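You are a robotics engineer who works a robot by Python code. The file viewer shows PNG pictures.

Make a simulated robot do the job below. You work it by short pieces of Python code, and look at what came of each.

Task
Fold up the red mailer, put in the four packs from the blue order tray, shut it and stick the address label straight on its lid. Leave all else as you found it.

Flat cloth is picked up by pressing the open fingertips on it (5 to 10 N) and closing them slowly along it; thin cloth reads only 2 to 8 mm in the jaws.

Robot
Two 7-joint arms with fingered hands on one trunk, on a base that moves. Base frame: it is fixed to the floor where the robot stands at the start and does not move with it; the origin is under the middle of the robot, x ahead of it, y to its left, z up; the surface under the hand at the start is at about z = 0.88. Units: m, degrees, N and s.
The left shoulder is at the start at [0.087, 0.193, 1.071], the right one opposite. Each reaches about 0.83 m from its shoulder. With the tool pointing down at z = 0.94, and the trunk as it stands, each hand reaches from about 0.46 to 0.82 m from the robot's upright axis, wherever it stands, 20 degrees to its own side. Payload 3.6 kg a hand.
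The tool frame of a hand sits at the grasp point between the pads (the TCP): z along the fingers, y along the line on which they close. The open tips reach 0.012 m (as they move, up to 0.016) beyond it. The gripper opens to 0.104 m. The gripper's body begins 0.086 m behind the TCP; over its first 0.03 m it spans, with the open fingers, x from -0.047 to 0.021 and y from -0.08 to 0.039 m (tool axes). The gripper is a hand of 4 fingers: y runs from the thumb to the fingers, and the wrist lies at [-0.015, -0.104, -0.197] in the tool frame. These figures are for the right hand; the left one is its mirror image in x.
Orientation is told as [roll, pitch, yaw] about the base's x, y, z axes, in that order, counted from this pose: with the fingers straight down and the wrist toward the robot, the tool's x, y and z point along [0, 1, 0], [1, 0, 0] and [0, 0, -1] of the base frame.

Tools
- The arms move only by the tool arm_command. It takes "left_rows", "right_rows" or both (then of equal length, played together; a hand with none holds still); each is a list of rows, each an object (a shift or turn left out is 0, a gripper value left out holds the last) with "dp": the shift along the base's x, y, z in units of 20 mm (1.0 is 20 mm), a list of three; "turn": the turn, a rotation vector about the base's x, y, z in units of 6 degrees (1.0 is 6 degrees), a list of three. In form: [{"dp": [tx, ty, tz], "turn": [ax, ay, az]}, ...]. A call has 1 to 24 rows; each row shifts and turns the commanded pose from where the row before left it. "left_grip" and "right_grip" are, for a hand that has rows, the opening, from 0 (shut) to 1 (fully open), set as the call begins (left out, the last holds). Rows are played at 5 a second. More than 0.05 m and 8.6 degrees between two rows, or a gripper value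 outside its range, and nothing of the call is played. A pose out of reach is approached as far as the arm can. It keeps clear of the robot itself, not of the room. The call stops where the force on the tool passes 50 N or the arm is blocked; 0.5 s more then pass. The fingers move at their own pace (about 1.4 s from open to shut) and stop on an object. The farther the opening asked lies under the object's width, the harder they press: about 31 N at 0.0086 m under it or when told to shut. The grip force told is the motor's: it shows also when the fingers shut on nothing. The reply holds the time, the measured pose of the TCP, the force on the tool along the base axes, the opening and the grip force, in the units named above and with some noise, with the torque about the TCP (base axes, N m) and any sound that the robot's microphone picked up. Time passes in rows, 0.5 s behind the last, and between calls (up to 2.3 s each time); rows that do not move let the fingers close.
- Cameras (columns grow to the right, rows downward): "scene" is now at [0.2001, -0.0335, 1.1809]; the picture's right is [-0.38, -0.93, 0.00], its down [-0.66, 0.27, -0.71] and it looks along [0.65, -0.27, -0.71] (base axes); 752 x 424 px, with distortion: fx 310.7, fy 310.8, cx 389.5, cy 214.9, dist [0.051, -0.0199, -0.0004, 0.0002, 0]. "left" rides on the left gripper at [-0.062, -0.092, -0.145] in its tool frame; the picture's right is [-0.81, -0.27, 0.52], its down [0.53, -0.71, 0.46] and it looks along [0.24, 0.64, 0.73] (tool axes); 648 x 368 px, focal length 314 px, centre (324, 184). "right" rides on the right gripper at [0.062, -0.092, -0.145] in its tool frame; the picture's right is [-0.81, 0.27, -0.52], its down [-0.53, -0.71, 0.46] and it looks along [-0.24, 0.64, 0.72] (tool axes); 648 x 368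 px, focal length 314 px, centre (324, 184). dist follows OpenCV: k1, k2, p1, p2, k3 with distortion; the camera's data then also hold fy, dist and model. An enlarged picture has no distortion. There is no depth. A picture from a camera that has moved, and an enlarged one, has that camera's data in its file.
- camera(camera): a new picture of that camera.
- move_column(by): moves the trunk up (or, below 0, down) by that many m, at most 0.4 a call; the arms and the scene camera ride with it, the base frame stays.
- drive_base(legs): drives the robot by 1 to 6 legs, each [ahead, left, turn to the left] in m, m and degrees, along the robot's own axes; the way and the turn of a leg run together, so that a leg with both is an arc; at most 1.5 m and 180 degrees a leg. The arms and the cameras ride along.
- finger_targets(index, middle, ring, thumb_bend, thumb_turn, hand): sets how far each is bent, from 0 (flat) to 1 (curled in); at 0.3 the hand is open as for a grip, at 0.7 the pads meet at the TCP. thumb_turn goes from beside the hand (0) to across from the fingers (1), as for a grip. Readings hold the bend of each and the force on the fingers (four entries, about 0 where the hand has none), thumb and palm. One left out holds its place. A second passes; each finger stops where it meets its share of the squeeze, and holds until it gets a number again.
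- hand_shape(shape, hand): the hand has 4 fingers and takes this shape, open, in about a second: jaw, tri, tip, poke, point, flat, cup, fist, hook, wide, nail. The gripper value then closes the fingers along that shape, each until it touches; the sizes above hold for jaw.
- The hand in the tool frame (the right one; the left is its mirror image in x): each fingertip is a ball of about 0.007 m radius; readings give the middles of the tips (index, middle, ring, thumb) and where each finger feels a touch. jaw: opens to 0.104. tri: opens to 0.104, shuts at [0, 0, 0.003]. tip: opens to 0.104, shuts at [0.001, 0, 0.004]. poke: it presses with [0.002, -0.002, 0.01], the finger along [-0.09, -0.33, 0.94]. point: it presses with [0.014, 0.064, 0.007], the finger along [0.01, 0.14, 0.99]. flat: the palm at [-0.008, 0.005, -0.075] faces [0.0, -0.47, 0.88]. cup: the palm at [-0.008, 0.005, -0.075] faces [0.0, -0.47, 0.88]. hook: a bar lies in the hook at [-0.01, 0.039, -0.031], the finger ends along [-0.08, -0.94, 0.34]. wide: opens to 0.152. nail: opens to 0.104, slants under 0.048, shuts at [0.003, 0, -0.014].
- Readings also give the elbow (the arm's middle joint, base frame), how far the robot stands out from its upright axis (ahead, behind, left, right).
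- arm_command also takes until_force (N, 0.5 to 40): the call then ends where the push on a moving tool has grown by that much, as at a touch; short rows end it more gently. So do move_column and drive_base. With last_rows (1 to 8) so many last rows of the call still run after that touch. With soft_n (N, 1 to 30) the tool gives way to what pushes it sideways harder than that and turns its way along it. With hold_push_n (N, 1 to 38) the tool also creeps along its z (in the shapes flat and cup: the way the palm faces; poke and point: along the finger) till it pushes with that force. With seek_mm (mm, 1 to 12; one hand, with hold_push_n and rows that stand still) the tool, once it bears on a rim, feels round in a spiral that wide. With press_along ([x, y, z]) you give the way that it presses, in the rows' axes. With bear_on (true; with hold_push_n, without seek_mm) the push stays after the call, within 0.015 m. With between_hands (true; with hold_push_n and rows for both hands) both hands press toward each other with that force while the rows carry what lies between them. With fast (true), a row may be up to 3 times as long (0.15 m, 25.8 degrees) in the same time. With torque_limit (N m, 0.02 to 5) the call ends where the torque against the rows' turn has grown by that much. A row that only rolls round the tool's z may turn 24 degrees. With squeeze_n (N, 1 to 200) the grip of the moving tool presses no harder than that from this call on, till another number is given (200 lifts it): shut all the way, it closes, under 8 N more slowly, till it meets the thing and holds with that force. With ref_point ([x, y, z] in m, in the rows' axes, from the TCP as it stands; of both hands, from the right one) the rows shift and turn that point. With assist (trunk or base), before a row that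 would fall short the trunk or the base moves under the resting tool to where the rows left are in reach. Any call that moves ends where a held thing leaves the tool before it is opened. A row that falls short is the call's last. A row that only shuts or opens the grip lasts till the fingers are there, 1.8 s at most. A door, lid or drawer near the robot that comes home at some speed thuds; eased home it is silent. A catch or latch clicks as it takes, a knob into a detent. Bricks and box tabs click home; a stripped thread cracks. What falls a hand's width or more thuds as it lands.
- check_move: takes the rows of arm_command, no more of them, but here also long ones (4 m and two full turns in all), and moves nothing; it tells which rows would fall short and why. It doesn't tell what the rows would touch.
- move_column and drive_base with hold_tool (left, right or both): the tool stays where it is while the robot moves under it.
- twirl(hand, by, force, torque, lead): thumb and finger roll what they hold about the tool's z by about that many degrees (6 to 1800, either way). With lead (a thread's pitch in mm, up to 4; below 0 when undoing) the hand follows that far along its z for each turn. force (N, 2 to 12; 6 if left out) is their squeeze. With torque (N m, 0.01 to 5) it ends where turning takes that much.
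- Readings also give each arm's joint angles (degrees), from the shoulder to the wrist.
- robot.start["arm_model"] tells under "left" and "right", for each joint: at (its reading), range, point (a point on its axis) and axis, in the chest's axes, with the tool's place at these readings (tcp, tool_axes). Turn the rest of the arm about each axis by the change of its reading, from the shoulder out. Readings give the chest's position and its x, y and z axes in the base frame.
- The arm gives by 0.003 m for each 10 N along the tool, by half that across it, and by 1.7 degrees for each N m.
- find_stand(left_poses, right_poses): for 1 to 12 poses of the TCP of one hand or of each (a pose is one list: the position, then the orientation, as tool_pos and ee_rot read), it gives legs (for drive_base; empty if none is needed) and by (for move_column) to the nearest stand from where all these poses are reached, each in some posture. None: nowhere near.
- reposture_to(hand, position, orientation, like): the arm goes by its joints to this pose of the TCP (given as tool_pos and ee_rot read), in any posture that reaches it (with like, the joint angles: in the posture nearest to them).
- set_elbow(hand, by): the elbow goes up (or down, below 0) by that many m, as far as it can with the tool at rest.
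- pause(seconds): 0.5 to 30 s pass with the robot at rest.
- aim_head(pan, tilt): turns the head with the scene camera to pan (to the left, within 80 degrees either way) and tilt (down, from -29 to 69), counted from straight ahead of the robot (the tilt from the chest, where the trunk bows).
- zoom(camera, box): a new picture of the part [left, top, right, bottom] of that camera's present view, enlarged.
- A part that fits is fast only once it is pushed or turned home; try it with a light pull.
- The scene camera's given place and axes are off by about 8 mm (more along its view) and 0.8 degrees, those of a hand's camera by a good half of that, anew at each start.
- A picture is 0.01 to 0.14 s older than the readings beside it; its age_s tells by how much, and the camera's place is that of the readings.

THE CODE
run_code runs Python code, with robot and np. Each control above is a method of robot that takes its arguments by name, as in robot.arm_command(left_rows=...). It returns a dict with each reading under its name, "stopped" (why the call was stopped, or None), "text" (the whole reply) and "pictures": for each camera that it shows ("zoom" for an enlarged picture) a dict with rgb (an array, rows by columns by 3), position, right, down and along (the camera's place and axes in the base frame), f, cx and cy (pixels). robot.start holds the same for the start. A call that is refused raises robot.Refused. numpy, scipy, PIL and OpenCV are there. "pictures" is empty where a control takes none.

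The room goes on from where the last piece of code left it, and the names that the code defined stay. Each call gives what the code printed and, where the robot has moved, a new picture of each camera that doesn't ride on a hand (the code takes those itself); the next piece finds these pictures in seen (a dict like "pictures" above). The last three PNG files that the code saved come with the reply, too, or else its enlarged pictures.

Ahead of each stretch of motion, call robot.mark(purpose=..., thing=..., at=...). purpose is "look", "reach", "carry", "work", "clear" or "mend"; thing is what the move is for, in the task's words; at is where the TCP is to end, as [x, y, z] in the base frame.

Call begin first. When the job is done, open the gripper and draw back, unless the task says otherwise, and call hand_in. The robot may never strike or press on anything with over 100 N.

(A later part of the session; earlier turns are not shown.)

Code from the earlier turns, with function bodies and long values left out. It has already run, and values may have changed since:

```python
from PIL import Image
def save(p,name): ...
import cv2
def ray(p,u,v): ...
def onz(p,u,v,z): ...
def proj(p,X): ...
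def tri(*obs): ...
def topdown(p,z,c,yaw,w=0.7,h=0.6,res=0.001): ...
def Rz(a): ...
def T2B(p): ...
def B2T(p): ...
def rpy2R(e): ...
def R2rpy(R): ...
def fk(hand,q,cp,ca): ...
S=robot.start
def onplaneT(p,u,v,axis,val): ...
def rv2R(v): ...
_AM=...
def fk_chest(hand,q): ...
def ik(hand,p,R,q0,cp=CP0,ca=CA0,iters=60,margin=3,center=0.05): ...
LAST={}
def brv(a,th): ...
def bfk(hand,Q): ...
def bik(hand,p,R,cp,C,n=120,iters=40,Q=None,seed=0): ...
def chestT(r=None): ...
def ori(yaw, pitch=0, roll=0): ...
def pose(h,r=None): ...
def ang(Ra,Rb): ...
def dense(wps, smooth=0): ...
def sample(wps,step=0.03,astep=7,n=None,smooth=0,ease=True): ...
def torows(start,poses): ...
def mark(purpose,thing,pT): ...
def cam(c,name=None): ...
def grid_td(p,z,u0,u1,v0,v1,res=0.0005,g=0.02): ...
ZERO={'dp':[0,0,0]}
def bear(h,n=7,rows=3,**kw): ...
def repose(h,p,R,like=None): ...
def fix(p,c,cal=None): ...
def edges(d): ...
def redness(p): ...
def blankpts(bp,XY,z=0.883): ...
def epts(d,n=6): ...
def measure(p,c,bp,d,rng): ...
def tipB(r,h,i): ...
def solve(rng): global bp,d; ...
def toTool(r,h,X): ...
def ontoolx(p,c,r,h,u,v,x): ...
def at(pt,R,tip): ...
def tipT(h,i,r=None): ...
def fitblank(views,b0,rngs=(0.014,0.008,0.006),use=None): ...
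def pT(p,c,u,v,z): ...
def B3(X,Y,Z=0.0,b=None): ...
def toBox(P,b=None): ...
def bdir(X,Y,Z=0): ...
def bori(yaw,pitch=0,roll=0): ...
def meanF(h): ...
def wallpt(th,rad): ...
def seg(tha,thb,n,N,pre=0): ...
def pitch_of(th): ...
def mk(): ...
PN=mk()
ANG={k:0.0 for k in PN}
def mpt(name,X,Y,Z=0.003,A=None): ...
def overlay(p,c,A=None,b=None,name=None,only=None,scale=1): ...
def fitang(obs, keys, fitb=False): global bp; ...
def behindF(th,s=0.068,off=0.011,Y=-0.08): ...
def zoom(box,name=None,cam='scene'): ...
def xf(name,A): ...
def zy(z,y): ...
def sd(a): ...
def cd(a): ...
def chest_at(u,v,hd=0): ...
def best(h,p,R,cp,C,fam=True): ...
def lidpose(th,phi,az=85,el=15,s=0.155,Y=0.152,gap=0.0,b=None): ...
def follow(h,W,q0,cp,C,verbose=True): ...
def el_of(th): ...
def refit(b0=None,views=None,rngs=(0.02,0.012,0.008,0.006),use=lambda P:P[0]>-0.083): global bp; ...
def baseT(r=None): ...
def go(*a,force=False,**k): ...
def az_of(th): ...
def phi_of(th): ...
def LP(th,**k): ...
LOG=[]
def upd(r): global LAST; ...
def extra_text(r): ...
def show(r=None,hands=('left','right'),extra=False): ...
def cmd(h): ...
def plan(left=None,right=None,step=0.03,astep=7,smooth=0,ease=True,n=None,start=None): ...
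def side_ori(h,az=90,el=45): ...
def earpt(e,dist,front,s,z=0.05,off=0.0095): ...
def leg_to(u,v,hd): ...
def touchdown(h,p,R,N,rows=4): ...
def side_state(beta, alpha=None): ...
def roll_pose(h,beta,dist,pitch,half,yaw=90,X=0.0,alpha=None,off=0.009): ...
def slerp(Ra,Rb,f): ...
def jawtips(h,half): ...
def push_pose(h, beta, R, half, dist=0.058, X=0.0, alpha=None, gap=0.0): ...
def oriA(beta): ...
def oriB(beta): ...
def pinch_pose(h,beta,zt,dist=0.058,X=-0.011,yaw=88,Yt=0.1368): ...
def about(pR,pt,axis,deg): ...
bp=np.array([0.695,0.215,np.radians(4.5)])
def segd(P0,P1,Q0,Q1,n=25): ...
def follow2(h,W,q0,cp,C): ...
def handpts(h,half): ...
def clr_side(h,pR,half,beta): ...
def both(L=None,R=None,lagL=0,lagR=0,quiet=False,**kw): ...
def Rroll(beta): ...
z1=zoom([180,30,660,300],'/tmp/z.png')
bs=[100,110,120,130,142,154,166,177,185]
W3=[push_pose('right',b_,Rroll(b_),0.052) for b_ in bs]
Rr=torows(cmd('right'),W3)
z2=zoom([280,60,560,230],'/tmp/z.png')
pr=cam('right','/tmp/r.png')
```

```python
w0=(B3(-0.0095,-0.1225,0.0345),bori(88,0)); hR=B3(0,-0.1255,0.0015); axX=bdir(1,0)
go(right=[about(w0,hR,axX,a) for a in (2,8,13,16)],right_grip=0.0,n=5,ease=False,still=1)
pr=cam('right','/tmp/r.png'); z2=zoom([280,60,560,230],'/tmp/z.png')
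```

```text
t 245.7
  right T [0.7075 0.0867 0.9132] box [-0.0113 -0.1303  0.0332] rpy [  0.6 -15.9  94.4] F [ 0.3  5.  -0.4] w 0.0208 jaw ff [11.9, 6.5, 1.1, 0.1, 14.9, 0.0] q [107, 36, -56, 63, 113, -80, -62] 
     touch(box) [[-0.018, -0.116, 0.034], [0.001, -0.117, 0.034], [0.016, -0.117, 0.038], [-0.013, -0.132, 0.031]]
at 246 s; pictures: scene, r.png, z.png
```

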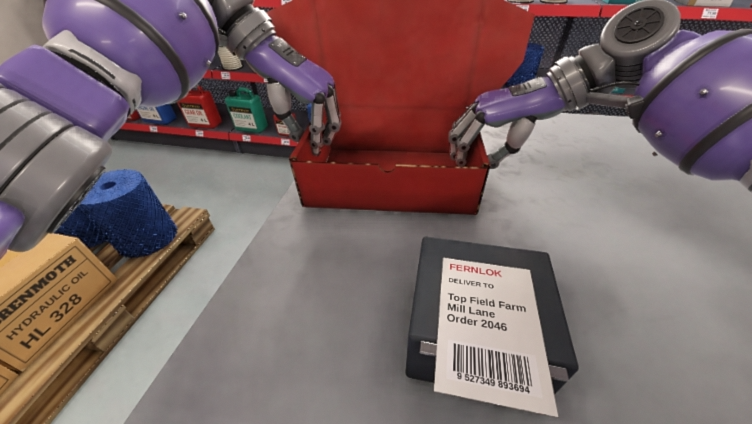

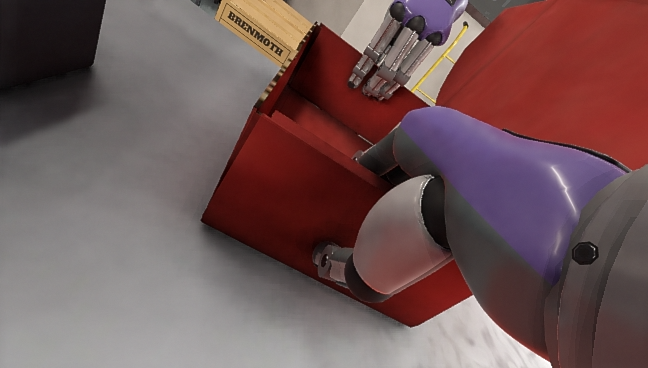

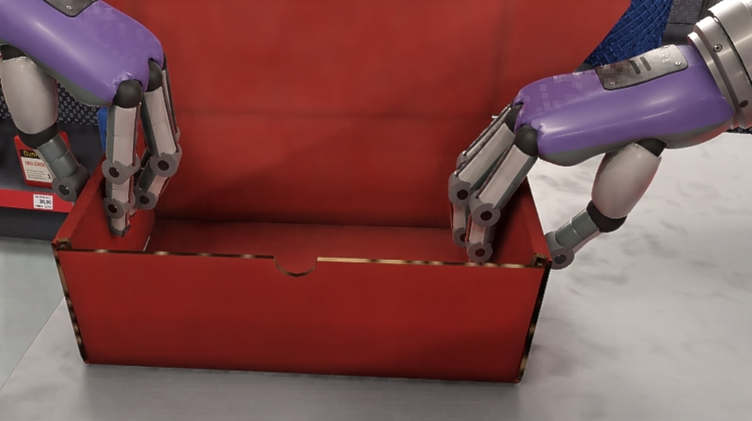

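```python
for l in LOG:
    t=float(l.split('time_s: ')[1].split('\n')[0]) if 'time_s: ' in l else 0
    if 192<t<205:
        print([x for x in l.split('\n') if x.startswith(('time_s','left_tool_pos','left_ee_rot','left_force','left_gripper_w','left_finger forces','left_grasp','left_touch','left_torque')) or 'click' in x])
show(extra=True); print(LAST['right_grasp_force'],LAST['right_torque'])
z3=zoom([420,120,510,200],'/tmp/z.png'); zr=zoom([200,60,420,260],'/tmp/zr.png',cam='right')
```

```text
['time_s: 192.1', 'left_tool_pos: [0.6768, 0.0469, 0.9289]', 'left_ee_rot: [-0.3, -8.8, -96.1]', 'left_force: [2.3, 0.8, 4.3]', 'left_torque: [0.0, 0.02, 0.04]', 'left_gripper_width: 0.0507', 'left_grasp_force: 5.0', 'left_finger forces: [2.4, 0.1, 0.0, 0.1, 3.4, 0.1]', 'left_touch: [[-0.005, 0.0289, 0.0069], -, -, [-0.0002, -0.0233, 0.003]]']
['time_s: 193.0', 'left_tool_pos: [0.6766, 0.0553, 0.9151]', 'left_ee_rot: [-0.2, -1.4, -95.6]', 'left_force: [2.1, 1.8, 2.7]', 'left_torque: [0.02, 0.01, 0.01]', 'left_gripper_width: 0.0377', 'left_grasp_force: 12.5', 'left_finger forces: [2.5, 0.0, 0.0, 0.0, 5.2, 0.0]', 'left_touch: [[-0.0055, 0.0194, 0.005], -, -, [-0.0002, -0.0134, 0.0029]]']
['time_s: 195.0', 'left_tool_pos: [0.6782, 0.062, 0.9154]', 'left_ee_rot: [0.3, -0.8, -96.4]', 'left_force: [-1.2, -5.7, 7.3]', 'left_torque: [-0.16, 0.02, -0.17]', 'left_gripper_width: 0.0258', 'left_grasp_force: 25.1', 'left_finger forces: [14.7, 7.3, 2.2, 0.0, 17.8, 0.0]', 'left_touch: [[-0.0054, 0.017, 0.0047], [0.011, 0.0163, 0.0043], [0.0279, 0.017, 0.0009], [0.0, -0.0081, -0.0001]]']
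['time_s: 196.6', 'left_tool_pos: [0.6817, 0.0695, 0.9144]', 'left_ee_rot: [-0.4, -15.9, -96.2]', 'left_force: [0.5, -5.4, -1.0]', 'left_torque: [0.07, -0.02, 0.01]', 'left_gripper_width: 0.0146', 'left_grasp_force: 24.6', 'left_finger forces: [13.6, 5.1, 2.1, 0.1, 15.8, 0.1]', 'left_touch: [[-0.0074, 0.0103, 0.0018], [0.0112, 0.0113, 0.0025], [0.0269, 0.0121, -0.0028], [-0.0006, 0.0006, 0.0012]]']
['time_s: 198.1', 'left_tool_pos: [0.6789, 0.0653, 0.9159]', 'left_ee_rot: [0.2, 0.2, -96.5]', 'left_force: [-4.0, 8.4, 3.0]', 'left_torque: [0.02, 0.03, -0.05]', 'left_gripper_width: 0.0109', 'left_grasp_force: 30.5', 'left_finger forces: [15.3, 4.9, 0.6, 0.0, 27.1, 0.1]', 'left_touch: [[-0.0026, 0.0058, 0.002], [0.0111, 0.0076, 0.0004], [0.0279, 0.0069, -0.0007], [-0.0001, -0.0026, 0.0019]]']
['time_s: 201.1', 'left_tool_pos: [0.6784, 0.0663, 0.9156]', 'left_ee_rot: [0.0, 0.4, -96.6]', 'left_force: [0.0, 0.6, 0.8]', 'left_torque: [0.01, 0.01, -0.02]', 'left_gripper_width: 0.0351', 'left_grasp_force: 0.1', 'left_finger forces: [0.0, 0.0, 0.0, 0.0, 0.0, 0.0]', 'heard: click, click']
['time_s: 204.8', 'left_tool_pos: [0.6806, 0.0597, 0.9419]', 'left_ee_rot: [0.1, -0.7, -95.7]', 'left_force: [0.1, -0.1, 0.3]', 'left_torque: [-0.01, -0.01, -0.02]', 'left_gripper_width: 0.0351', 'left_grasp_force: 0.1', 'left_finger forces: [0.1, 0.1, 0.0, 0.0, 0.1, 0.0]']
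t 245.7
  left T [0.6816 0.3289 0.9413] box [-0.0095  0.1133  0.0613] rpy [  1.   -1.3 -92.5] F [-0.  -4.1  4.7] w 0.0003 jaw ff [22.4, 7.5, 3.5, 0.0, 29.4, 0.0] q [118, 16, -48, 36, 93, -103, -80] 
     touch(box) [[-0.017, 0.112, 0.056], [0.003, 0.112, 0.059], [0.017, 0.111, 0.062], [-0.01, 0.123, 0.058]]
     bend [0.67, 0.71, 0.72, 0.65, 1.0] tips [[-0.0063, 0.0051, 0.0052], [0.0125, 0.0031, 0.0026], [0.0276, 0.0004, 0.0], [-0.0029, -0.0133, 0.0016]]
  right T [0.7075 0.0867 0.9132] box [-0.0113 -0.1303  0.0332] rpy [  0.6 -15.9  94.4] F [ 0.3  5.  -0.4] w 0.0208 jaw ff [11.9, 6.5, 1.1, 0.1, 14.9, 0.0] q [107, 36, -56, 63, 113, -80, -62] 
     touch(box) [[-0.018, -0.116, 0.034], [0.001, -0.117, 0.034], [0.016, -0.117, 0.038], [-0.013, -0.132, 0.031]]
     bend [0.62, 0.61, 0.6, 0.63, 1.0] tips [[0.0068, 0.0184, 0.003], [-0.01, 0.0191, 0.0039], [-0.0267, 0.0215, -0.0013], [0.0005, -0.0079, -0.0003]]
25.1 [-0.09, 0.03, 0.02]
at 247 s; pictures: z.png, zr.png
```

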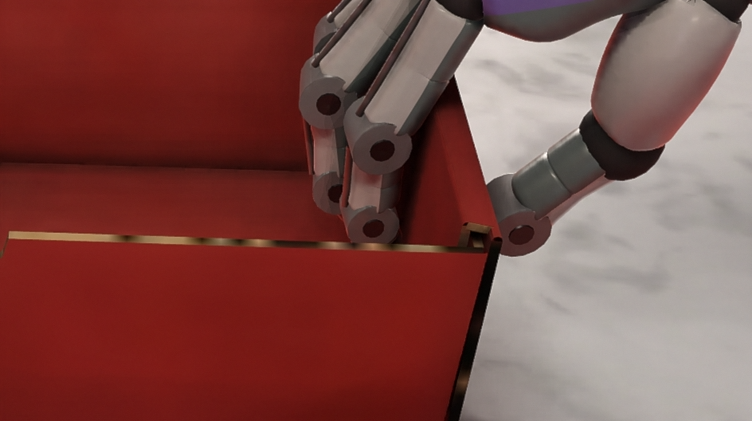

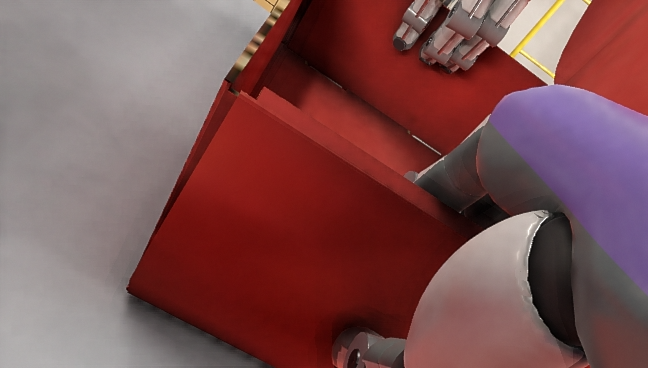

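```python
both(None,[ZERO]*3,right_grip=0.0,squeeze_n=200); print(LAST['right_grasp_force'],LAST['right_fingertips'])
```

```text
t 247.4
  left T [0.6824 0.3313 0.9405] box [-0.0084  0.1155  0.0605] rpy [  0.9  -1.3 -92.4] F [ 0.4 -1.8  4.5] w 0.0003 jaw ff [22.5, 6.7, 2.9, 0.0, 30.0, 0.0] q [118, 16, -48, 36, 93, -103, -80] 
     touch(box) [[-0.016, 0.115, 0.056], [0.003, 0.115, 0.059], [0.018, 0.115, 0.063], [-0.009, 0.125, 0.057]]
  right T [0.7085 0.0859 0.9148] box [-0.0104 -0.1313  0.0348] rpy [  0.6 -15.8  94.5] F [-0.6  1.9 -0.1] w 0.014 jaw ff [16.7, 8.4, 2.5, 0.0, 24.8, 0.1] q [107, 36, -56, 63, 113, -80, -62] 
     touch(box) [[-0.012, -0.122, 0.036], [0.002, -0.122, 0.036], [0.017, -0.121, 0.039], [-0.009, -0.13, 0.034]]
31.0 [[0.0008, 0.0129, 0.0039], [-0.0124, 0.0141, 0.0033], [-0.028, 0.0159, -0.0013], [-0.0007, -0.0054, -0.0006]]
at 247 s; pictures: scene
```

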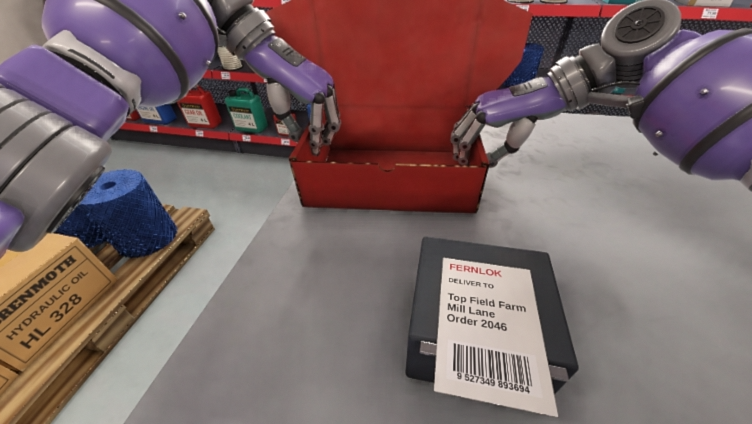

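```python
w1=(B3(-0.0095,-0.1235,0.0355),bori(88,0))
go(right=[about(w1,hR,axX,a) for a in (11,5,0)],n=4,ease=False)
both(None,[ZERO]*3,right_grip=0.3)
pr=cam('right','/tmp/r.png'); z2=zoom([280,60,560,230],'/tmp/z.png')
```

```text
t 248.7
  right T [0.7103 0.093  0.9135] box [-0.0077 -0.1244  0.0335] rpy [-0.2 -0.2 94.7] F [ 0.9 -1.8 -0.1] w 0.0111 jaw ff [12.0, 6.6, 1.6, 0.0, 23.6, 0.0] q [114, 31, -63, 63, 103, -84, -55] 
     touch(box) [[-0.011, -0.119, 0.031], [0.005, -0.118, 0.031], [0.02, -0.117, 0.034], [-0.008, -0.127, 0.032]]
   >> heard: click, click, click, click, click, click, click, click
t 251.0
  left T [0.6826 0.3321 0.9404] box [-0.0081  0.1164  0.0604] rpy [  0.8  -1.  -92.3] F [0.4 2.1 4.6] w 0.0003 jaw ff [20.3, 6.5, 2.5, 0.0, 31.5, 0.0] q [118, 16, -48, 36, 92, -103, -80] 
     touch(box) [[-0.015, 0.116, 0.055], [0.001, 0.116, 0.059], [0.018, 0.116, 0.062], [-0.009, 0.125, 0.058]]
  right T [0.7079 0.0933 0.9149] box [-0.0101 -0.1238  0.0349] rpy [-0.1 -0.4 94.5] F [ 0.2 -0.7  0.2] w 0.03 jaw ff [0.0, 0.0, 0.0, 0.1, 0.1, 0.0] q [114, 31, -63, 64, 103, -84, -54] 
  * heard click, click, click, click, click, click, click, click
at 251 s; pictures: scene, r.png, z.png
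```

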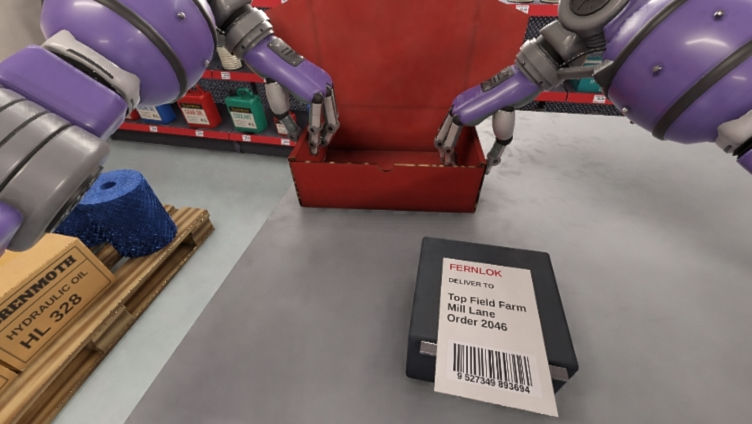

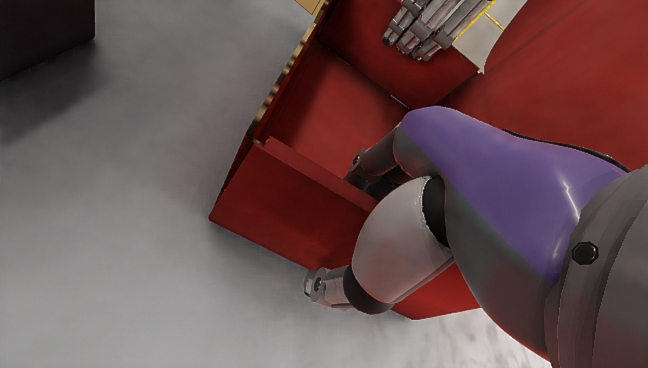

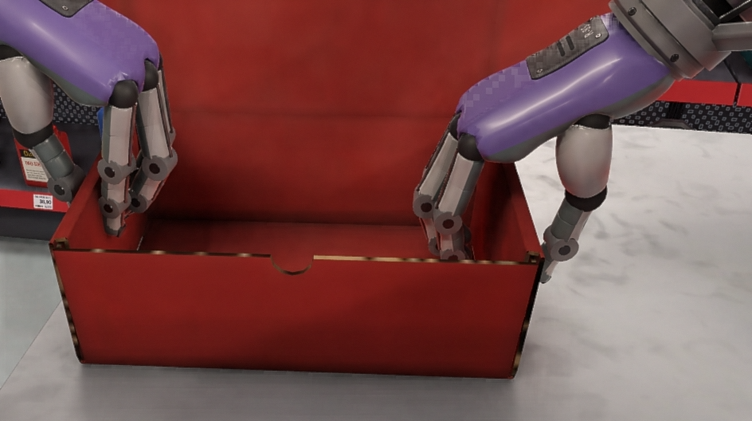

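```python
ANG.update(oR=90,sR=90,iR=90,eFR=90,eBR=90,F=88,B=88)
mark('look','blue order tray',pose('right')[0])
r=upd(robot.aim_head(pan=-50,tilt=24)); ps=r['pictures']['scene']; print(B2T(ps['position']))
```

```text
Traceback (most recent call last):
  File "code107", line 4, in <module>
    r=upd(robot.aim_head(pan=-50,tilt=24)); ps=r['pictures']['scene']; print(B2T(ps['position']))
                                               ~~~~~~~~~~~~~^^^^^^^^^
KeyError: 'scene'
at 253 s; pictures: scene
```

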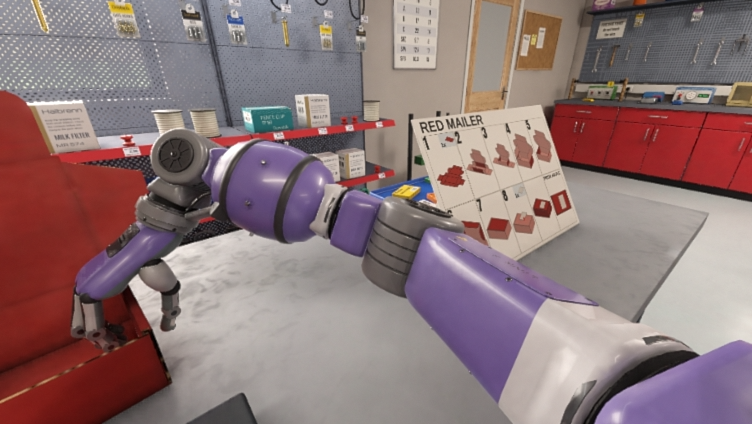

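```python
zt=zoom([350,150,490,230],'/tmp/zt.png'); zc=zoom([395,95,600,270],'/tmp/zc.png')
save(robot.start['pictures']['scene'],'/tmp/s0.png')
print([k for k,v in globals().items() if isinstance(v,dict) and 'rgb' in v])
ps=cam('scene'); print(B2T(ps['position']))
```

```text
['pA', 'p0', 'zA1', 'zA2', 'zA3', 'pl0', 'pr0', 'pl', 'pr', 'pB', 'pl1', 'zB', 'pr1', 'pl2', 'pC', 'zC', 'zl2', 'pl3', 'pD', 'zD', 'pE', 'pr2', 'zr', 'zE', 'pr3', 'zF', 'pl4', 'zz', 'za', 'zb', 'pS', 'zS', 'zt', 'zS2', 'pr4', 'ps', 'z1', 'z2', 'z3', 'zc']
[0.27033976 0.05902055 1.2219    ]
at 253 s; pictures: zt.png, zc.png, s0.png
```

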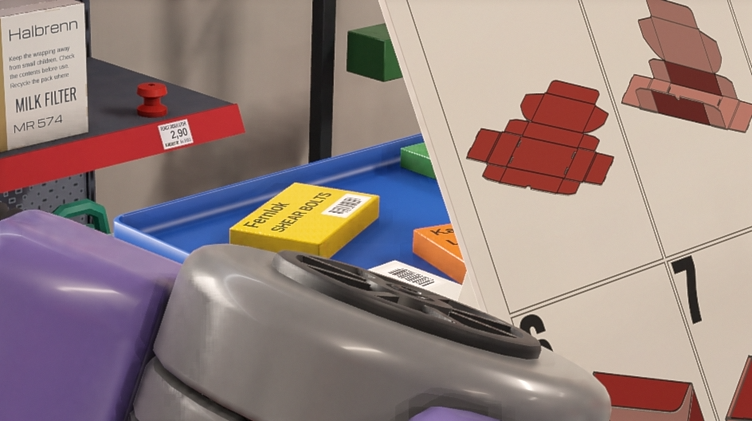

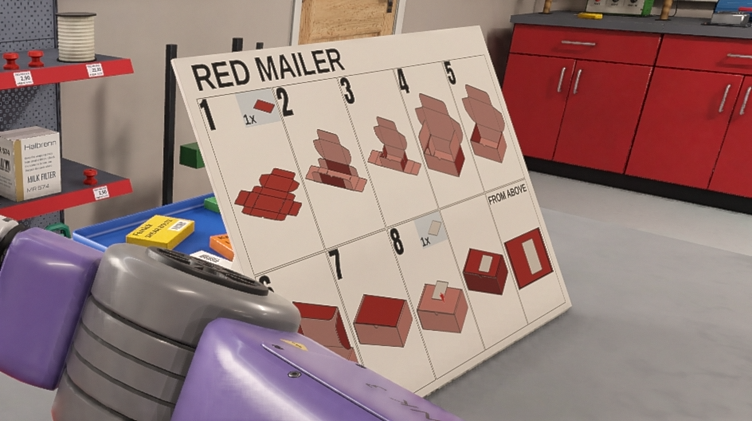

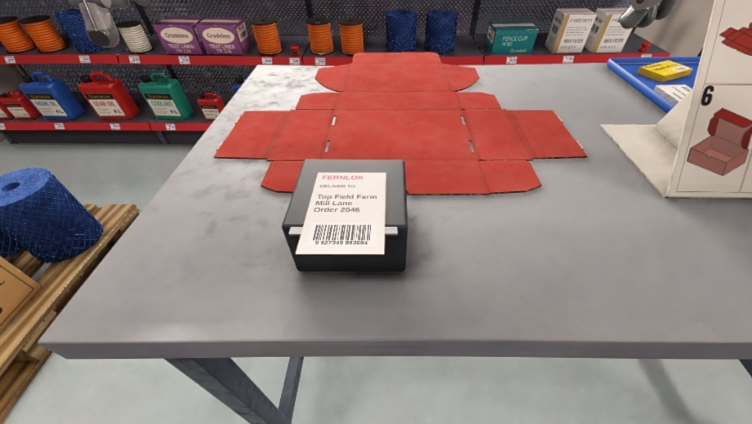

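```python
s0=robot.start['pictures']['scene']
im=cv2.resize(s0['rgb'][40:130,590:720],None,fx=6,fy=6,interpolation=cv2.INTER_CUBIC); Image.fromarray(im).save('/tmp/a.png')
for nm,a,b in (('yellow',(665,67),(305,207)),('corner',(609,60),(116,219))):
    X,e=tri((fix(s0,'scene'),*a),(fix(zt,'scene'),*b)); print(nm,B2T(X).round(3),e)
for nm,uv,z in (('yel a',(230,229),.907),('yel b',(294,182),.907),('yel c',(380,197),.907),('yel d',(318,243),.907),('green',(402,148),.905),('orange',(414,231),.905),('white',(393,261),.905),('corner',(116,219),.905),('far rim',(420,135),.905),('left rim',(190,255),.905)):
    print(nm,pT(zt,'scene',*uv,z).round(3))
for nm,uv in (('tbl FR',(708,213)),('tbl front',(625,325)),('tbl right',(600,192))): print(nm,pT(ps,'scene',*uv,0.88).round(3))
for nm,uv in (('cab',(752,213)),('cab2',(560,165))): print(nm,pT(ps,'scene',*uv,0.0).round(3))
for nm,uv in (('cardTL',(173,60)),('cardTR',(481,27)),('cardBR',(571,305))): print(nm,pT(zc,'scene',*uv,1.144 if 'T' in nm else 0.88).round(3))
ims=[]
for k in ('pA','p0','pB','pC','pD','pE'):
    p=globals()[k]; print(k,B2T(p['position']).round(2),B2T(p['along']).round(2),p['rgb'].shape); ims.append(cv2.resize(p['rgb'],(564,318)))
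Image.fromarray(np.vstack([np.hstack(ims[:2]),np.hstack(ims[2:4]),np.hstack(ims[4:])])).save('/tmp/b.png')
```

```text
yellow [ 0.927 -0.551  0.9  ] [0.0012, 0.0012]
corner [ 1.009 -0.478  0.887] [0.0011, 0.0011]
yel a [ 0.913 -0.485  0.907]
yel b [ 0.95  -0.565  0.907]
yel c [ 0.899 -0.585  0.907]
yel d [ 0.868 -0.508  0.907]
green [ 0.96  -0.665  0.905]
orange [ 0.852 -0.564  0.905]
white [ 0.827 -0.523  0.905]
corner [ 0.97  -0.451  0.905]
far rim [ 0.973 -0.693  0.905]
left rim [ 0.901 -0.448  0.905]
tbl FR [ 0.337 -1.064  0.88 ]
tbl front [ 0.334 -0.439  0.88 ]
tbl right [ 0.571 -1.03   0.88 ]
cab [ 0.235 -4.3    0.   ]
cab2 [ 2.142 -4.689  0.   ]
cardTL [ 0.675 -0.328  1.144]
cardTR [ 0.659 -0.735  1.144]
cardBR [ 0.52  -0.755  0.88 ]
pA [ 0.18 -0.02  1.2 ] [ 0.63 -0.53 -0.57] (424, 752, 3)
p0 [0.2  0.04 1.18] [ 0.71  0.   -0.71] (424, 752, 3)
pB [0.24 0.03 1.19] [ 0.74  0.   -0.67] (424, 752, 3)
pC [0.24 0.03 1.19] [ 0.74  0.   -0.67] (424, 752, 3)
pD [0.24 0.03 1.19] [ 0.74  0.   -0.67] (424, 752, 3)
pE [0.24 0.03 1.19] [ 0.74  0.   -0.67] (424, 752, 3)
at 253 s; pictures: a.png, b.png
```

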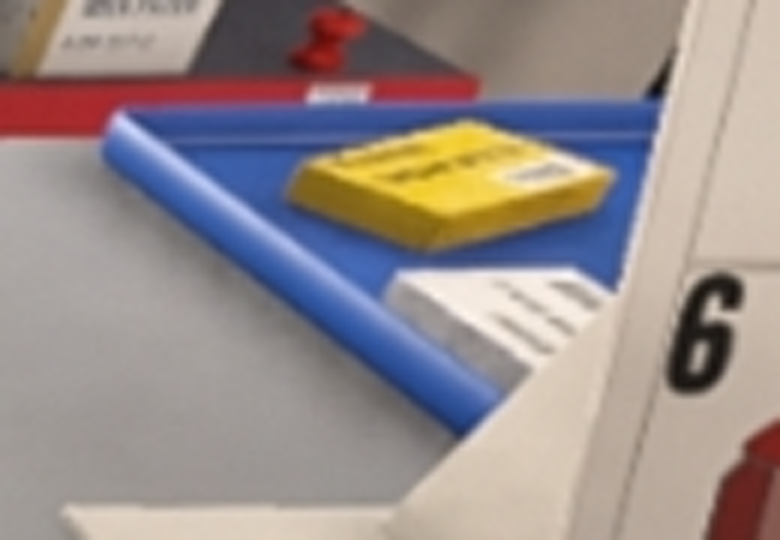

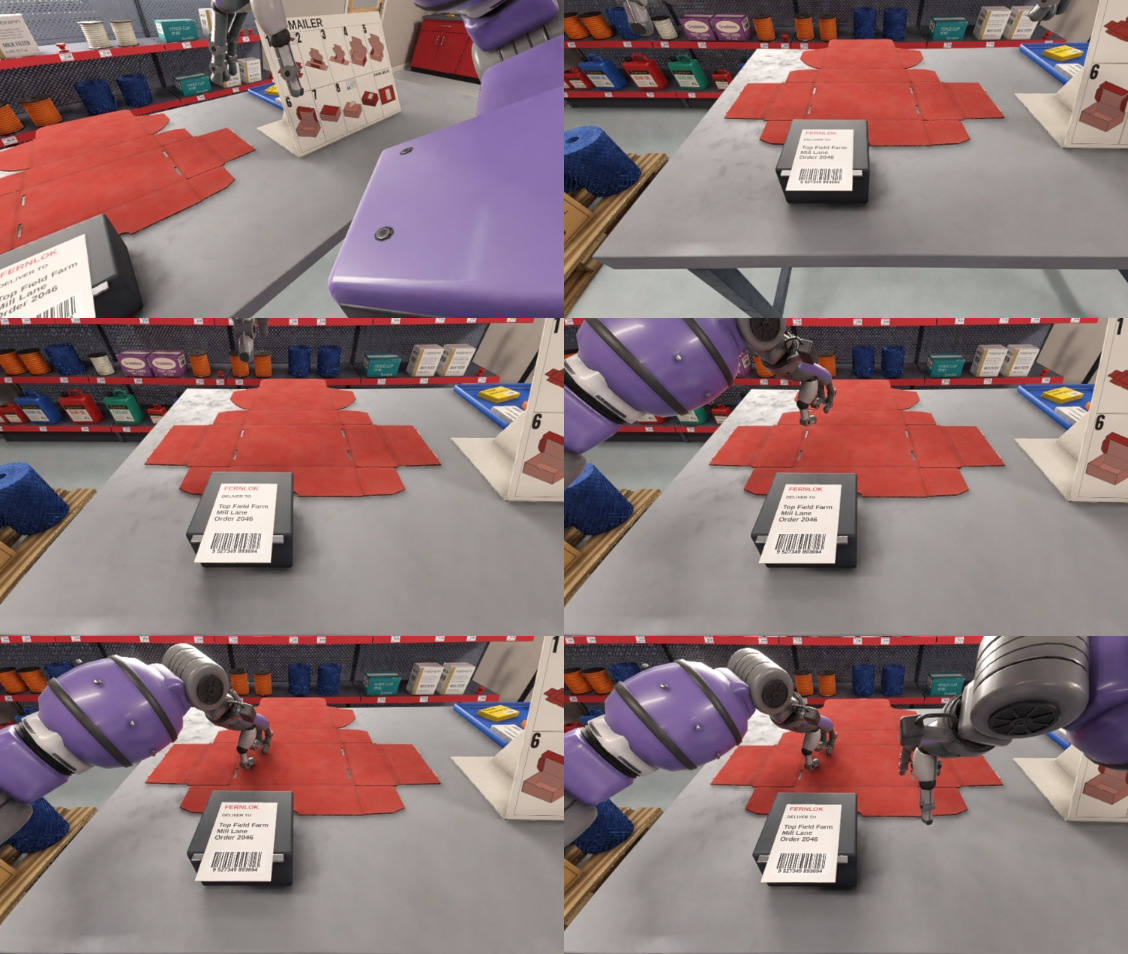

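```python
for uv in ((20,145),(100,143),(190,141)): print('shelf base',pT(s0,'scene',*uv,0).round(2))
for nm,a,b in (('shelf end',(669,55),(243,128)),('knob',(645,46),(152,100))):
    X,e=tri((fix(s0,'scene'),*a),(fix(zt,'scene'),*b)); print(nm,B2T(X).round(3),e)
o,d=ray(fix(zt,'scene'),322,100); print('post ray',B2T(o).round(2),B2T(d).round(3))
o,d=ray(fix(s0,'scene'),700,54); print('post ray0',B2T(o).round(2),B2T(d).round(3))
for uv in ((140,205),(95,290),(0,400)): print('pallet',pT(s0,'scene',*uv,0.14).round(2))
zz=zoom([340,0,620,160],'/tmp/a.png')
print(PN['dL'][3]); print(PN['tuck'][3]); print(PN['lid'][3])
for h in ('left','right'): print(h,_AM[h][5].tolist())
print([x for x in S.keys()]); print(S['text'][:1500])
```

```text
shelf base [1.99 2.49 0.  ]
shelf base [2.02 1.98 0.  ]
shelf base [2.06 1.41 0.  ]
shelf end [ 1.582 -1.07   0.698] [0.0047, 0.0047]
knob [ 2.02  -1.277  0.594] [0.0024, 0.0024]
post ray [0.28 0.05 1.21] [ 0.7   -0.66  -0.273]
post ray0 [0.21 0.04 1.17] [ 0.721 -0.648 -0.245]
pallet [1.28 1.23 0.14]
pallet [0.83 1.13 0.14]
pallet [0.46 1.17 0.14]
[(0.164, 0.1145), (0.168, 0.135), (0.185, 0.158), (0.21, 0.176), (0.232, 0.186), (0.288, 0.186), (0.315, 0.1145)]
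[(0.322, -0.11), (0.378, -0.11), (0.392, -0.104), (0.398, -0.09), (0.398, 0.09), (0.392, 0.104), (0.378, 0.11), (0.322, 0.11)]
[(0.163, -0.1145), (0.322, -0.1145), (0.322, 0.1145), (0.163, 0.1145)]
left [[-66.0, 170.0], [-23.0, 147.0], [-147.0, 147.0], [2.0, 144.0], [-164.0, 164.0], [-115.0, 115.0], [-172.0, 172.0]]
right [[-66.0, 170.0], [-23.0, 147.0], [-147.0, 147.0], [2.0, 144.0], [-164.0, 164.0], [-115.0, 115.0], [-172.0, 172.0]]
['stopped', 'text', 'time_s', 'left_tool_pos', 'left_ee_rot', 'left_force', 'left_torque', 'left_gripper_width', 'left_grasp_force', 'left_shape', 'left_bend', 'left_finger forces', 'left_fingertips', 'left_joint angles', 'left_elbow', 'right_tool_pos', 'right_ee_rot', 'right_force', 'right_torque', 'right_gripper_width', 'right_grasp_force', 'right_shape', 'right_bend', 'right_finger forces', 'right_fingertips', 'right_joint angles', 'right_elbow', 'trunk travel left (down, up)', 'robot x, y, heading', 'stands out', 'chest position', 'chest axes', 'head pan, tilt', 'pictures', 'arm_model']
time_s: 0.0
left_tool_pos: [0.5443, 0.0474, 1.1073]
left_ee_rot: [0.0, 0.0, 0.0]
left_force: [-1.3, -0.5, -0.5]
left_torque: [0.01, -0.03, -0.01]
left_gripper_width: 0.1036
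left_grasp_force: 0.1
left_shape: jaw
left_bend: [0.3, 0.3, 0.3, 0.3, 0.97]
left_finger forces: [0.1, 0.0, 0.1, 0.0, 0.0, 0.0]
left_fingertips: [[-0.0061, 0.0573, 0.0031], [0.01, 0.0593, 0.0034], [0.0282, 0.0599, 0.0], [-0.0004, -0.0588, 0.0023]]
left_joint angles: [137.4, 24.3, -62.5, 96.3, 69.3, -108.3, 63.4]
left_elbow: [0.371, 0.2959, 1.1497]
right_tool_pos: [0.3522, -0.3381, 1.0982]
right_ee_rot: [-0.1, 0.0, 0.0]
right_force: [0.0, -0.1, 0.0]
right_torque: [-0.02, -0.02, -0.02]
right_gripper_width: 0.1038
right_grasp_force: 0.1
right_shape: jaw
right_bend: [0.3, 0.3, 0.3, 0.3, 0.97]
right_finger forces: [0.1, 0.1, 0.0, 0.1, 0.0, 0.0]
right_fingertips: [[0.0066, 0.0579, 0.0029], [-0.0108, 0.0584, 0.004], [-0.0278, 0.0591, 0.0003], [0.0007, -0.0588, 0.002]]
right_joint angles: [84.9, 100.1, -2.1, 127.2, -75.0, 93.3, -143.8]
right_elbow: [0.0623, -0.5011, 1.1282]
trunk travel left (down, up): [-0.3, 0.236]
robot x, y, heading: [-0.0012, 0.0005, 0.0]
stands out: [0.621, 0.284, 0.37, 0.572]
chest position: [0.0705, -0.0008, 1.0812]
chest axes: [[0.8266, 0.0, -0.5628], [0.0, 1.0, 0.0], [0.5628, 0.0, 0.8266]]
head pan, tilt: [-22.2, 45.1]
at 253 s; pictures: a.png
```

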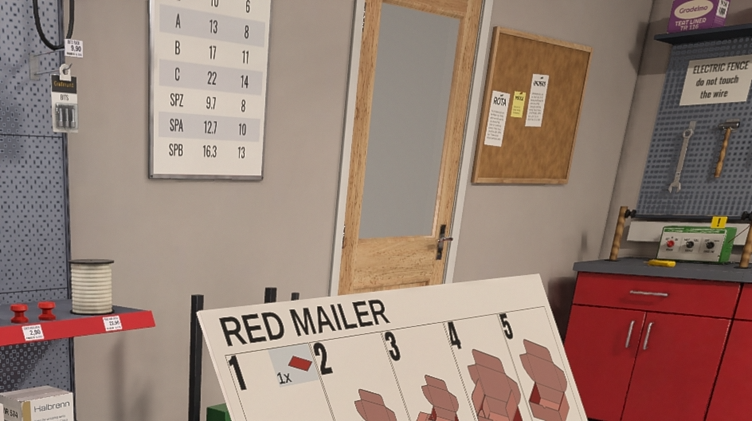

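```python
mark('look','the way round the table',pose('right')[0])
r=upd(robot.aim_head(pan=-80,tilt=35)); ps=cam('scene')
im=ps['rgb'].copy(); q=fix(ps,'scene')
for P in ([(-0.4,0,0),(-0.4,-1.2,0),(0.1,-1.8,0),(1.2,-1.8,0),(1.75,-1.3,0)],[(-0.05,-0.2,0),(-0.05,-1.0,0),(0.4,-1.45,0),(0.95,-1.45,0),(1.4,-1,0)]):
    X=np.vstack([np.linspace(a,b,12) for a,b in zip(P[:-1],P[1:])]); uv=proj(q,np.array([T2B(x) for x in X]))
    for u,v in uv:
        if abs(u)<2000 and abs(v)<2000: cv2.circle(im,(int(u),int(v)),2,(255,255,0),-1)
Image.fromarray(im).save('/tmp/a.png')
```

```text
at 254 s; pictures: scene, a.png
```

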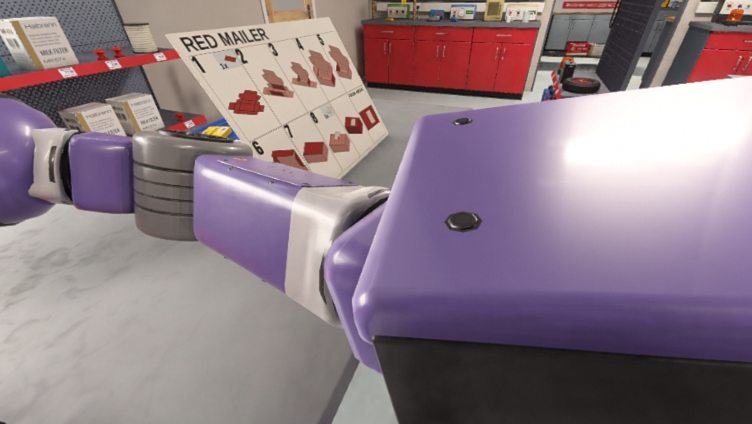

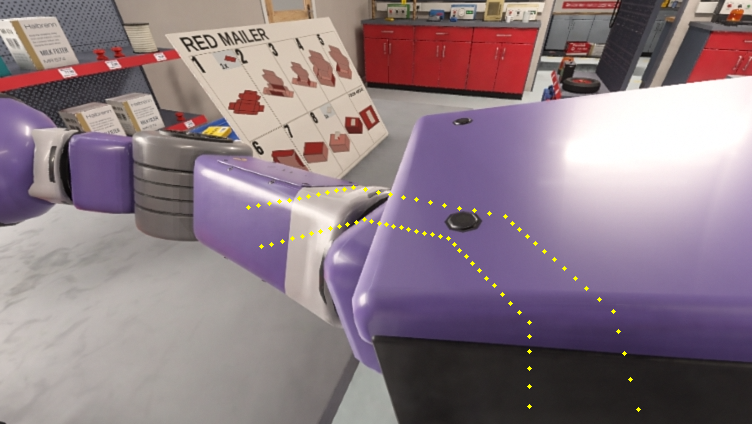

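```python
ims=[]
def drawpath(p,c):
    im=p['rgb'].copy(); q=fix(p,c)
    for P,col in (([(-0.4,0,0),(-0.4,-1.2,0),(0.1,-1.8,0),(1.2,-1.8,0),(1.75,-1.3,0),(1.75,-0.2,0)],(255,0,255)),([(-0.05,-0.2,0),(-0.05,-1.0,0),(0.4,-1.45,0),(0.95,-1.45,0),(1.4,-1,0),(1.35,-0.4,0)],(255,255,0))):
        X=np.vstack([np.linspace(a,b,12) for a,b in zip(P[:-1],P[1:])]); uv=proj(q,np.array([T2B(x) for x in X]))
        for u,v in uv:
            if abs(u)<2000 and abs(v)<2000: cv2.circle(im,(int(u),int(v)),2,col,-1)
    return im
for k,c in (('pl0','left'),('pl1','left'),('pl2','left'),('pl3','left'),('pl4','left'),('pr0','right')):
    p=globals()[k]; print(k,B2T(p['position']).round(2),B2T(p['along']).round(2)); ims.append(cv2.resize(drawpath(p,c),(648,368)))
Image.fromarray(np.vstack([np.hstack(ims[:2]),np.hstack(ims[2:4]),np.hstack(ims[4:])])).save('/tmp/b.png')
print([l for l in LOG if 'drive' in l or 'leg' in l][:2])
```

```text
pl0 [0.43 0.16 1.25] [ 0.5   0.47 -0.72]
pl1 [0.49 0.01 1.25] [ 0.64  0.24 -0.73]
pl2 [0.6  0.09 1.08] [ 0.69 -0.05 -0.72]
pl3 [0.6  0.09 1.02] [ 0.69 -0.05 -0.72]
pl4 [0.5  0.43 1.03] [ 0.49 -0.82 -0.3 ]
pr0 [ 0.35 -0.16  1.24] [ 0.69  0.02 -0.73]
[]
at 254 s; pictures: b.png
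```

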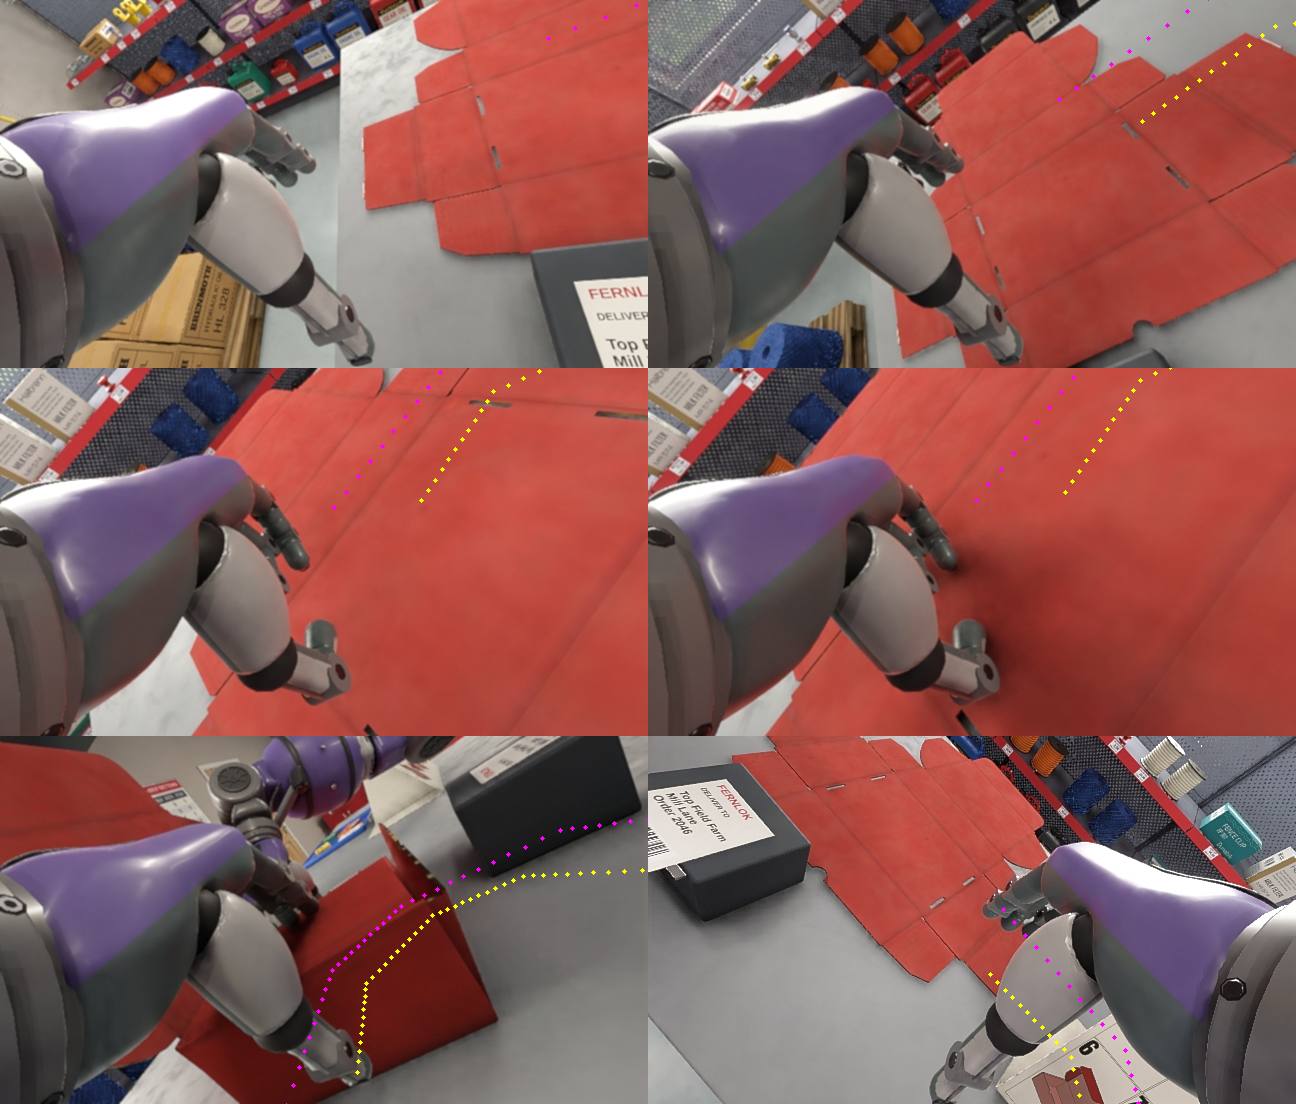

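```python
b0,h0=baseT(); print(b0,h0)
cp,C=chestT()
fw=Rz(h0)@np.array([1.,0,0])
for back,up in ((0.0,0.11),(0.10,0.11),(0.15,0.11),(0.19,0.11)):
    print('back',back)
    for h in ('left','right'):
        p,R=pose(h); follow(h,[(p-fw*back+[0,0,up],R)],LAST[h+'_joint angles'],cp,C)
print(Rz(-h0)@(np.r_[bp[:2],0]-np.r_[b0[:2],0]))
```

```text
[0.07796451 0.10299298] 9.899999999999999
back 0.0
[0.683 0.332 1.05 ] err 4.3mm 0.8 m 4 [ 137    6  -51   10   92 -111  -87] el [0.42 0.37 1.17] wr [0.69 0.44 1.25]
[0.708 0.093 1.025] err 0.0mm 0.0 m21 [127  27 -61  55 106 -94 -51] el [ 0.5  -0.14  1.1 ] wr [ 0.73 -0.01  1.22]
back 0.1
[0.584 0.315 1.05 ] err 0.0mm 0.0 m 9 [ 120   31  -47   74  108 -106  -50] el [0.38 0.5  1.08] wr [0.6  0.42 1.25]
[0.61  0.076 1.025] err 0.0mm 0.0 m26 [121  43 -58  91 110 -89 -32] el [ 0.47 -0.22  1.08] wr [ 0.63 -0.03  1.22]
back 0.15
[0.535 0.306 1.05 ] err 0.0mm 0.0 m10 [ 116   37  -44   89  112 -105  -41] el [0.36 0.52 1.06] wr [0.55 0.41 1.25]
[0.56  0.068 1.025] err 0.0mm 0.0 m28 [120  49 -56 104 112 -87 -25] el [ 0.45 -0.25  1.07] wr [ 0.58 -0.04  1.22]
back 0.19
[0.496 0.299 1.05 ] err 0.0mm 0.0 m12 [ 113   40  -41  100  115 -103  -34] el [0.34 0.54 1.05] wr [0.51 0.41 1.25]
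[0.521 0.061 1.025] err 0.0mm 0.0 m30 [119  54 -54 113 114 -85 -20] el [ 0.44 -0.27  1.07] wr [ 0.54 -0.04  1.22]
[0.63628762 0.00514983 0.        ]
at 254 s; pictures: none, as the robot has not moved
```

```python
r=upd(robot.aim_head(pan=0,tilt=48))
mark('reach','red mailer (right side wall)',pose('right')[0])
both(None,[ZERO]*2,right_grip=0.0)
cl,cr=cmd('left'),cmd('right')
offs=[-fw*b+[0,0,u] for b,u in ((0.008,0.03),(0.045,0.085),(0.10,0.11),(0.16,0.115))]
mark('carry','red mailer',cr[0]+offs[-1])
go(left=[(cl[0]+o,cl[1]) for o in offs],right=[(cr[0]+o,cr[1]) for o in offs],smooth=1,step=0.028)
pr=cam('right','/tmp/r.png')
```

```text
t 257.7
  left T [0.682  0.3306 0.94  ] box [-0.0089  0.1149  0.06  ] rpy [  0.8  -1.  -92.4] F [-0.4  0.9  4.4] w 0.0003 jaw ff [19.7, 6.1, 3.3, 0.0, 29.8, 0.0] q [118, 16, -48, 36, 92, -103, -80] 
     touch(box) [[-0.015, 0.114, 0.055], [0.001, 0.114, 0.058], [0.018, 0.115, 0.061], [-0.009, 0.125, 0.057]]
  right T [0.7078 0.0934 0.9147] box [-0.0102 -0.1237  0.0347] rpy [ 0.  -0.4 94.8] F [-0.2  0.5  0.2] w 0.0013 jaw ff [16.6, 10.3, 4.7, 0.0, 31.0, 0.1] q [114, 31, -63, 63, 103, -84, -54] 
     touch(box) [[-0.017, -0.12, 0.03], [0.002, -0.12, 0.03], [0.017, -0.121, 0.034], [-0.01, -0.13, 0.031]]
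t 260.0
  left T [0.5221 0.3023 1.0517] box [-0.171   0.1049  0.1717] rpy [  0.8  -1.  -92.2] F [ 0.9  1.2 -0.7] w 0.0003 jaw ff [19.6, 5.8, 2.4, 0.0, 29.0, 0.0] q [117, 39, -46, 93, 114, -102, -39] 
     touch(box) [[-0.178, 0.104, 0.166], [-0.161, 0.105, 0.169], [-0.145, 0.105, 0.174], [-0.172, 0.114, 0.168]]
  right T [0.5492 0.0663 1.0299] box [-0.1709 -0.1326  0.1499] rpy [-0.1 -0.4 94.8] F [-1.3 -1.  -0.5] w 0.0002 jaw ff [16.3, 9.5, 4.6, 0.0, 31.7, 0.1] q [120, 50, -56, 106, 113, -86, -24] 
     touch(box) [[-0.177, -0.131, 0.146], [-0.157, -0.13, 0.146], [-0.143, -0.13, 0.15], [-0.172, -0.139, 0.146]]
at 260 s; pictures: scene, r.png
```

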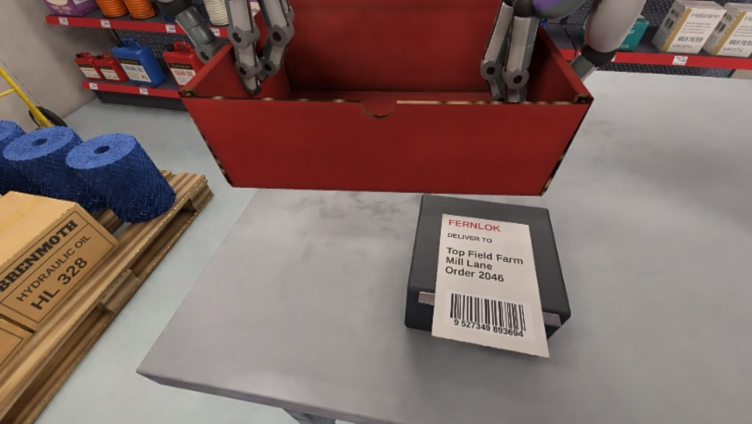

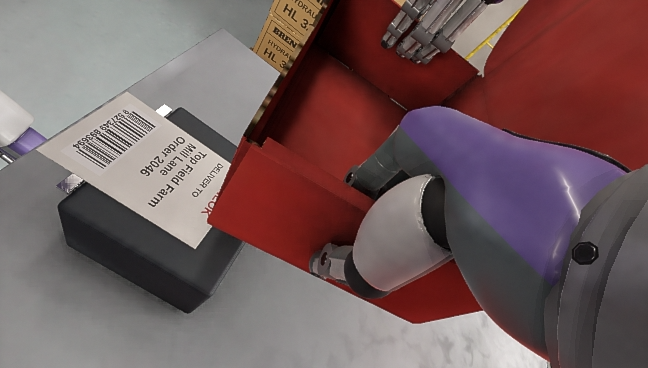

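```python
def legs_to(pts):
    b,h=baseT(); b=np.array(b[:2]); out=[]
    for u,v,hd in pts:
        dh=(hd-h+180)%360-180; dw=np.array([u-b[0],v-b[1],0]); dl=Rz(-(h+dh/2))@dw
        dth=np.radians(dh); k=1 if abs(dth)<1e-3 else (dth/2)/np.sin(dth/2)
        out.append([float(dl[0]*k),float(dl[1]*k),float(dh)]); b=np.array([u,v]); h=h+dh
    return out
def tcp_after(hn,u,v,hd):
    b,h=baseT(); rel=Rz(-h)@(pose(hn)[0]-np.r_[b[:2],0]); return np.array([u,v,0])+Rz(hd)@rel
lg=legs_to([(-0.07,-0.3,-80)]); print(lg)
mark('carry','red mailer (to the blue order tray)',tcp_after('right',1.35,-0.45,180))
r=upd(robot.drive_base(legs=lg)); show(); print(baseT(),r['stands out'])
ps=cam('scene'); Image.fromarray(drawpath(ps,'scene')).save('/tmp/a.png'); pr=cam('right'); Image.fromarray(drawpath(pr,'right')).save('/tmp/b.png')
```

```text
[[0.12248768354236668, -0.46071199687999226, -89.9]]
t 264.5
  left T [ 0.1053 -0.7376  1.0532] box [-0.7032 -0.8809  0.1732] rpy [  0.8  -1.  175.1] F [ 3.3 -0.6  0.1] w 0.0003 jaw ff [19.6, 5.7, 2.5, 0.0, 30.3, 0.0] q [117, 39, -46, 93, 115, -102, -39] 
     touch(box) [[-0.702, -0.874, 0.168], [-0.705, -0.891, 0.171], [-0.704, -0.907, 0.175], [-0.694, -0.881, 0.17]]
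  right T [-0.1325 -0.7534  1.0274] box [-0.9412 -0.8696  0.1474] rpy [-0.1 -0.3  2.2] F [-1.9 -0.1 -0.9] w 0.0001 jaw ff [15.9, 8.4, 5.1, 0.1, 31.8, 0.1] q [120, 50, -56, 106, 113, -86, -24] 
     touch(box) [[-0.939, -0.864, 0.143], [-0.939, -0.882, 0.143], [-0.94, -0.897, 0.147], [-0.948, -0.869, 0.144]]
  * cut short leg 1
(array([-0.06759274, -0.28323536]), -82.5) [0.56, 0.283, 0.451, 0.494]
at 265 s; pictures: scene, a.png, b.png
```

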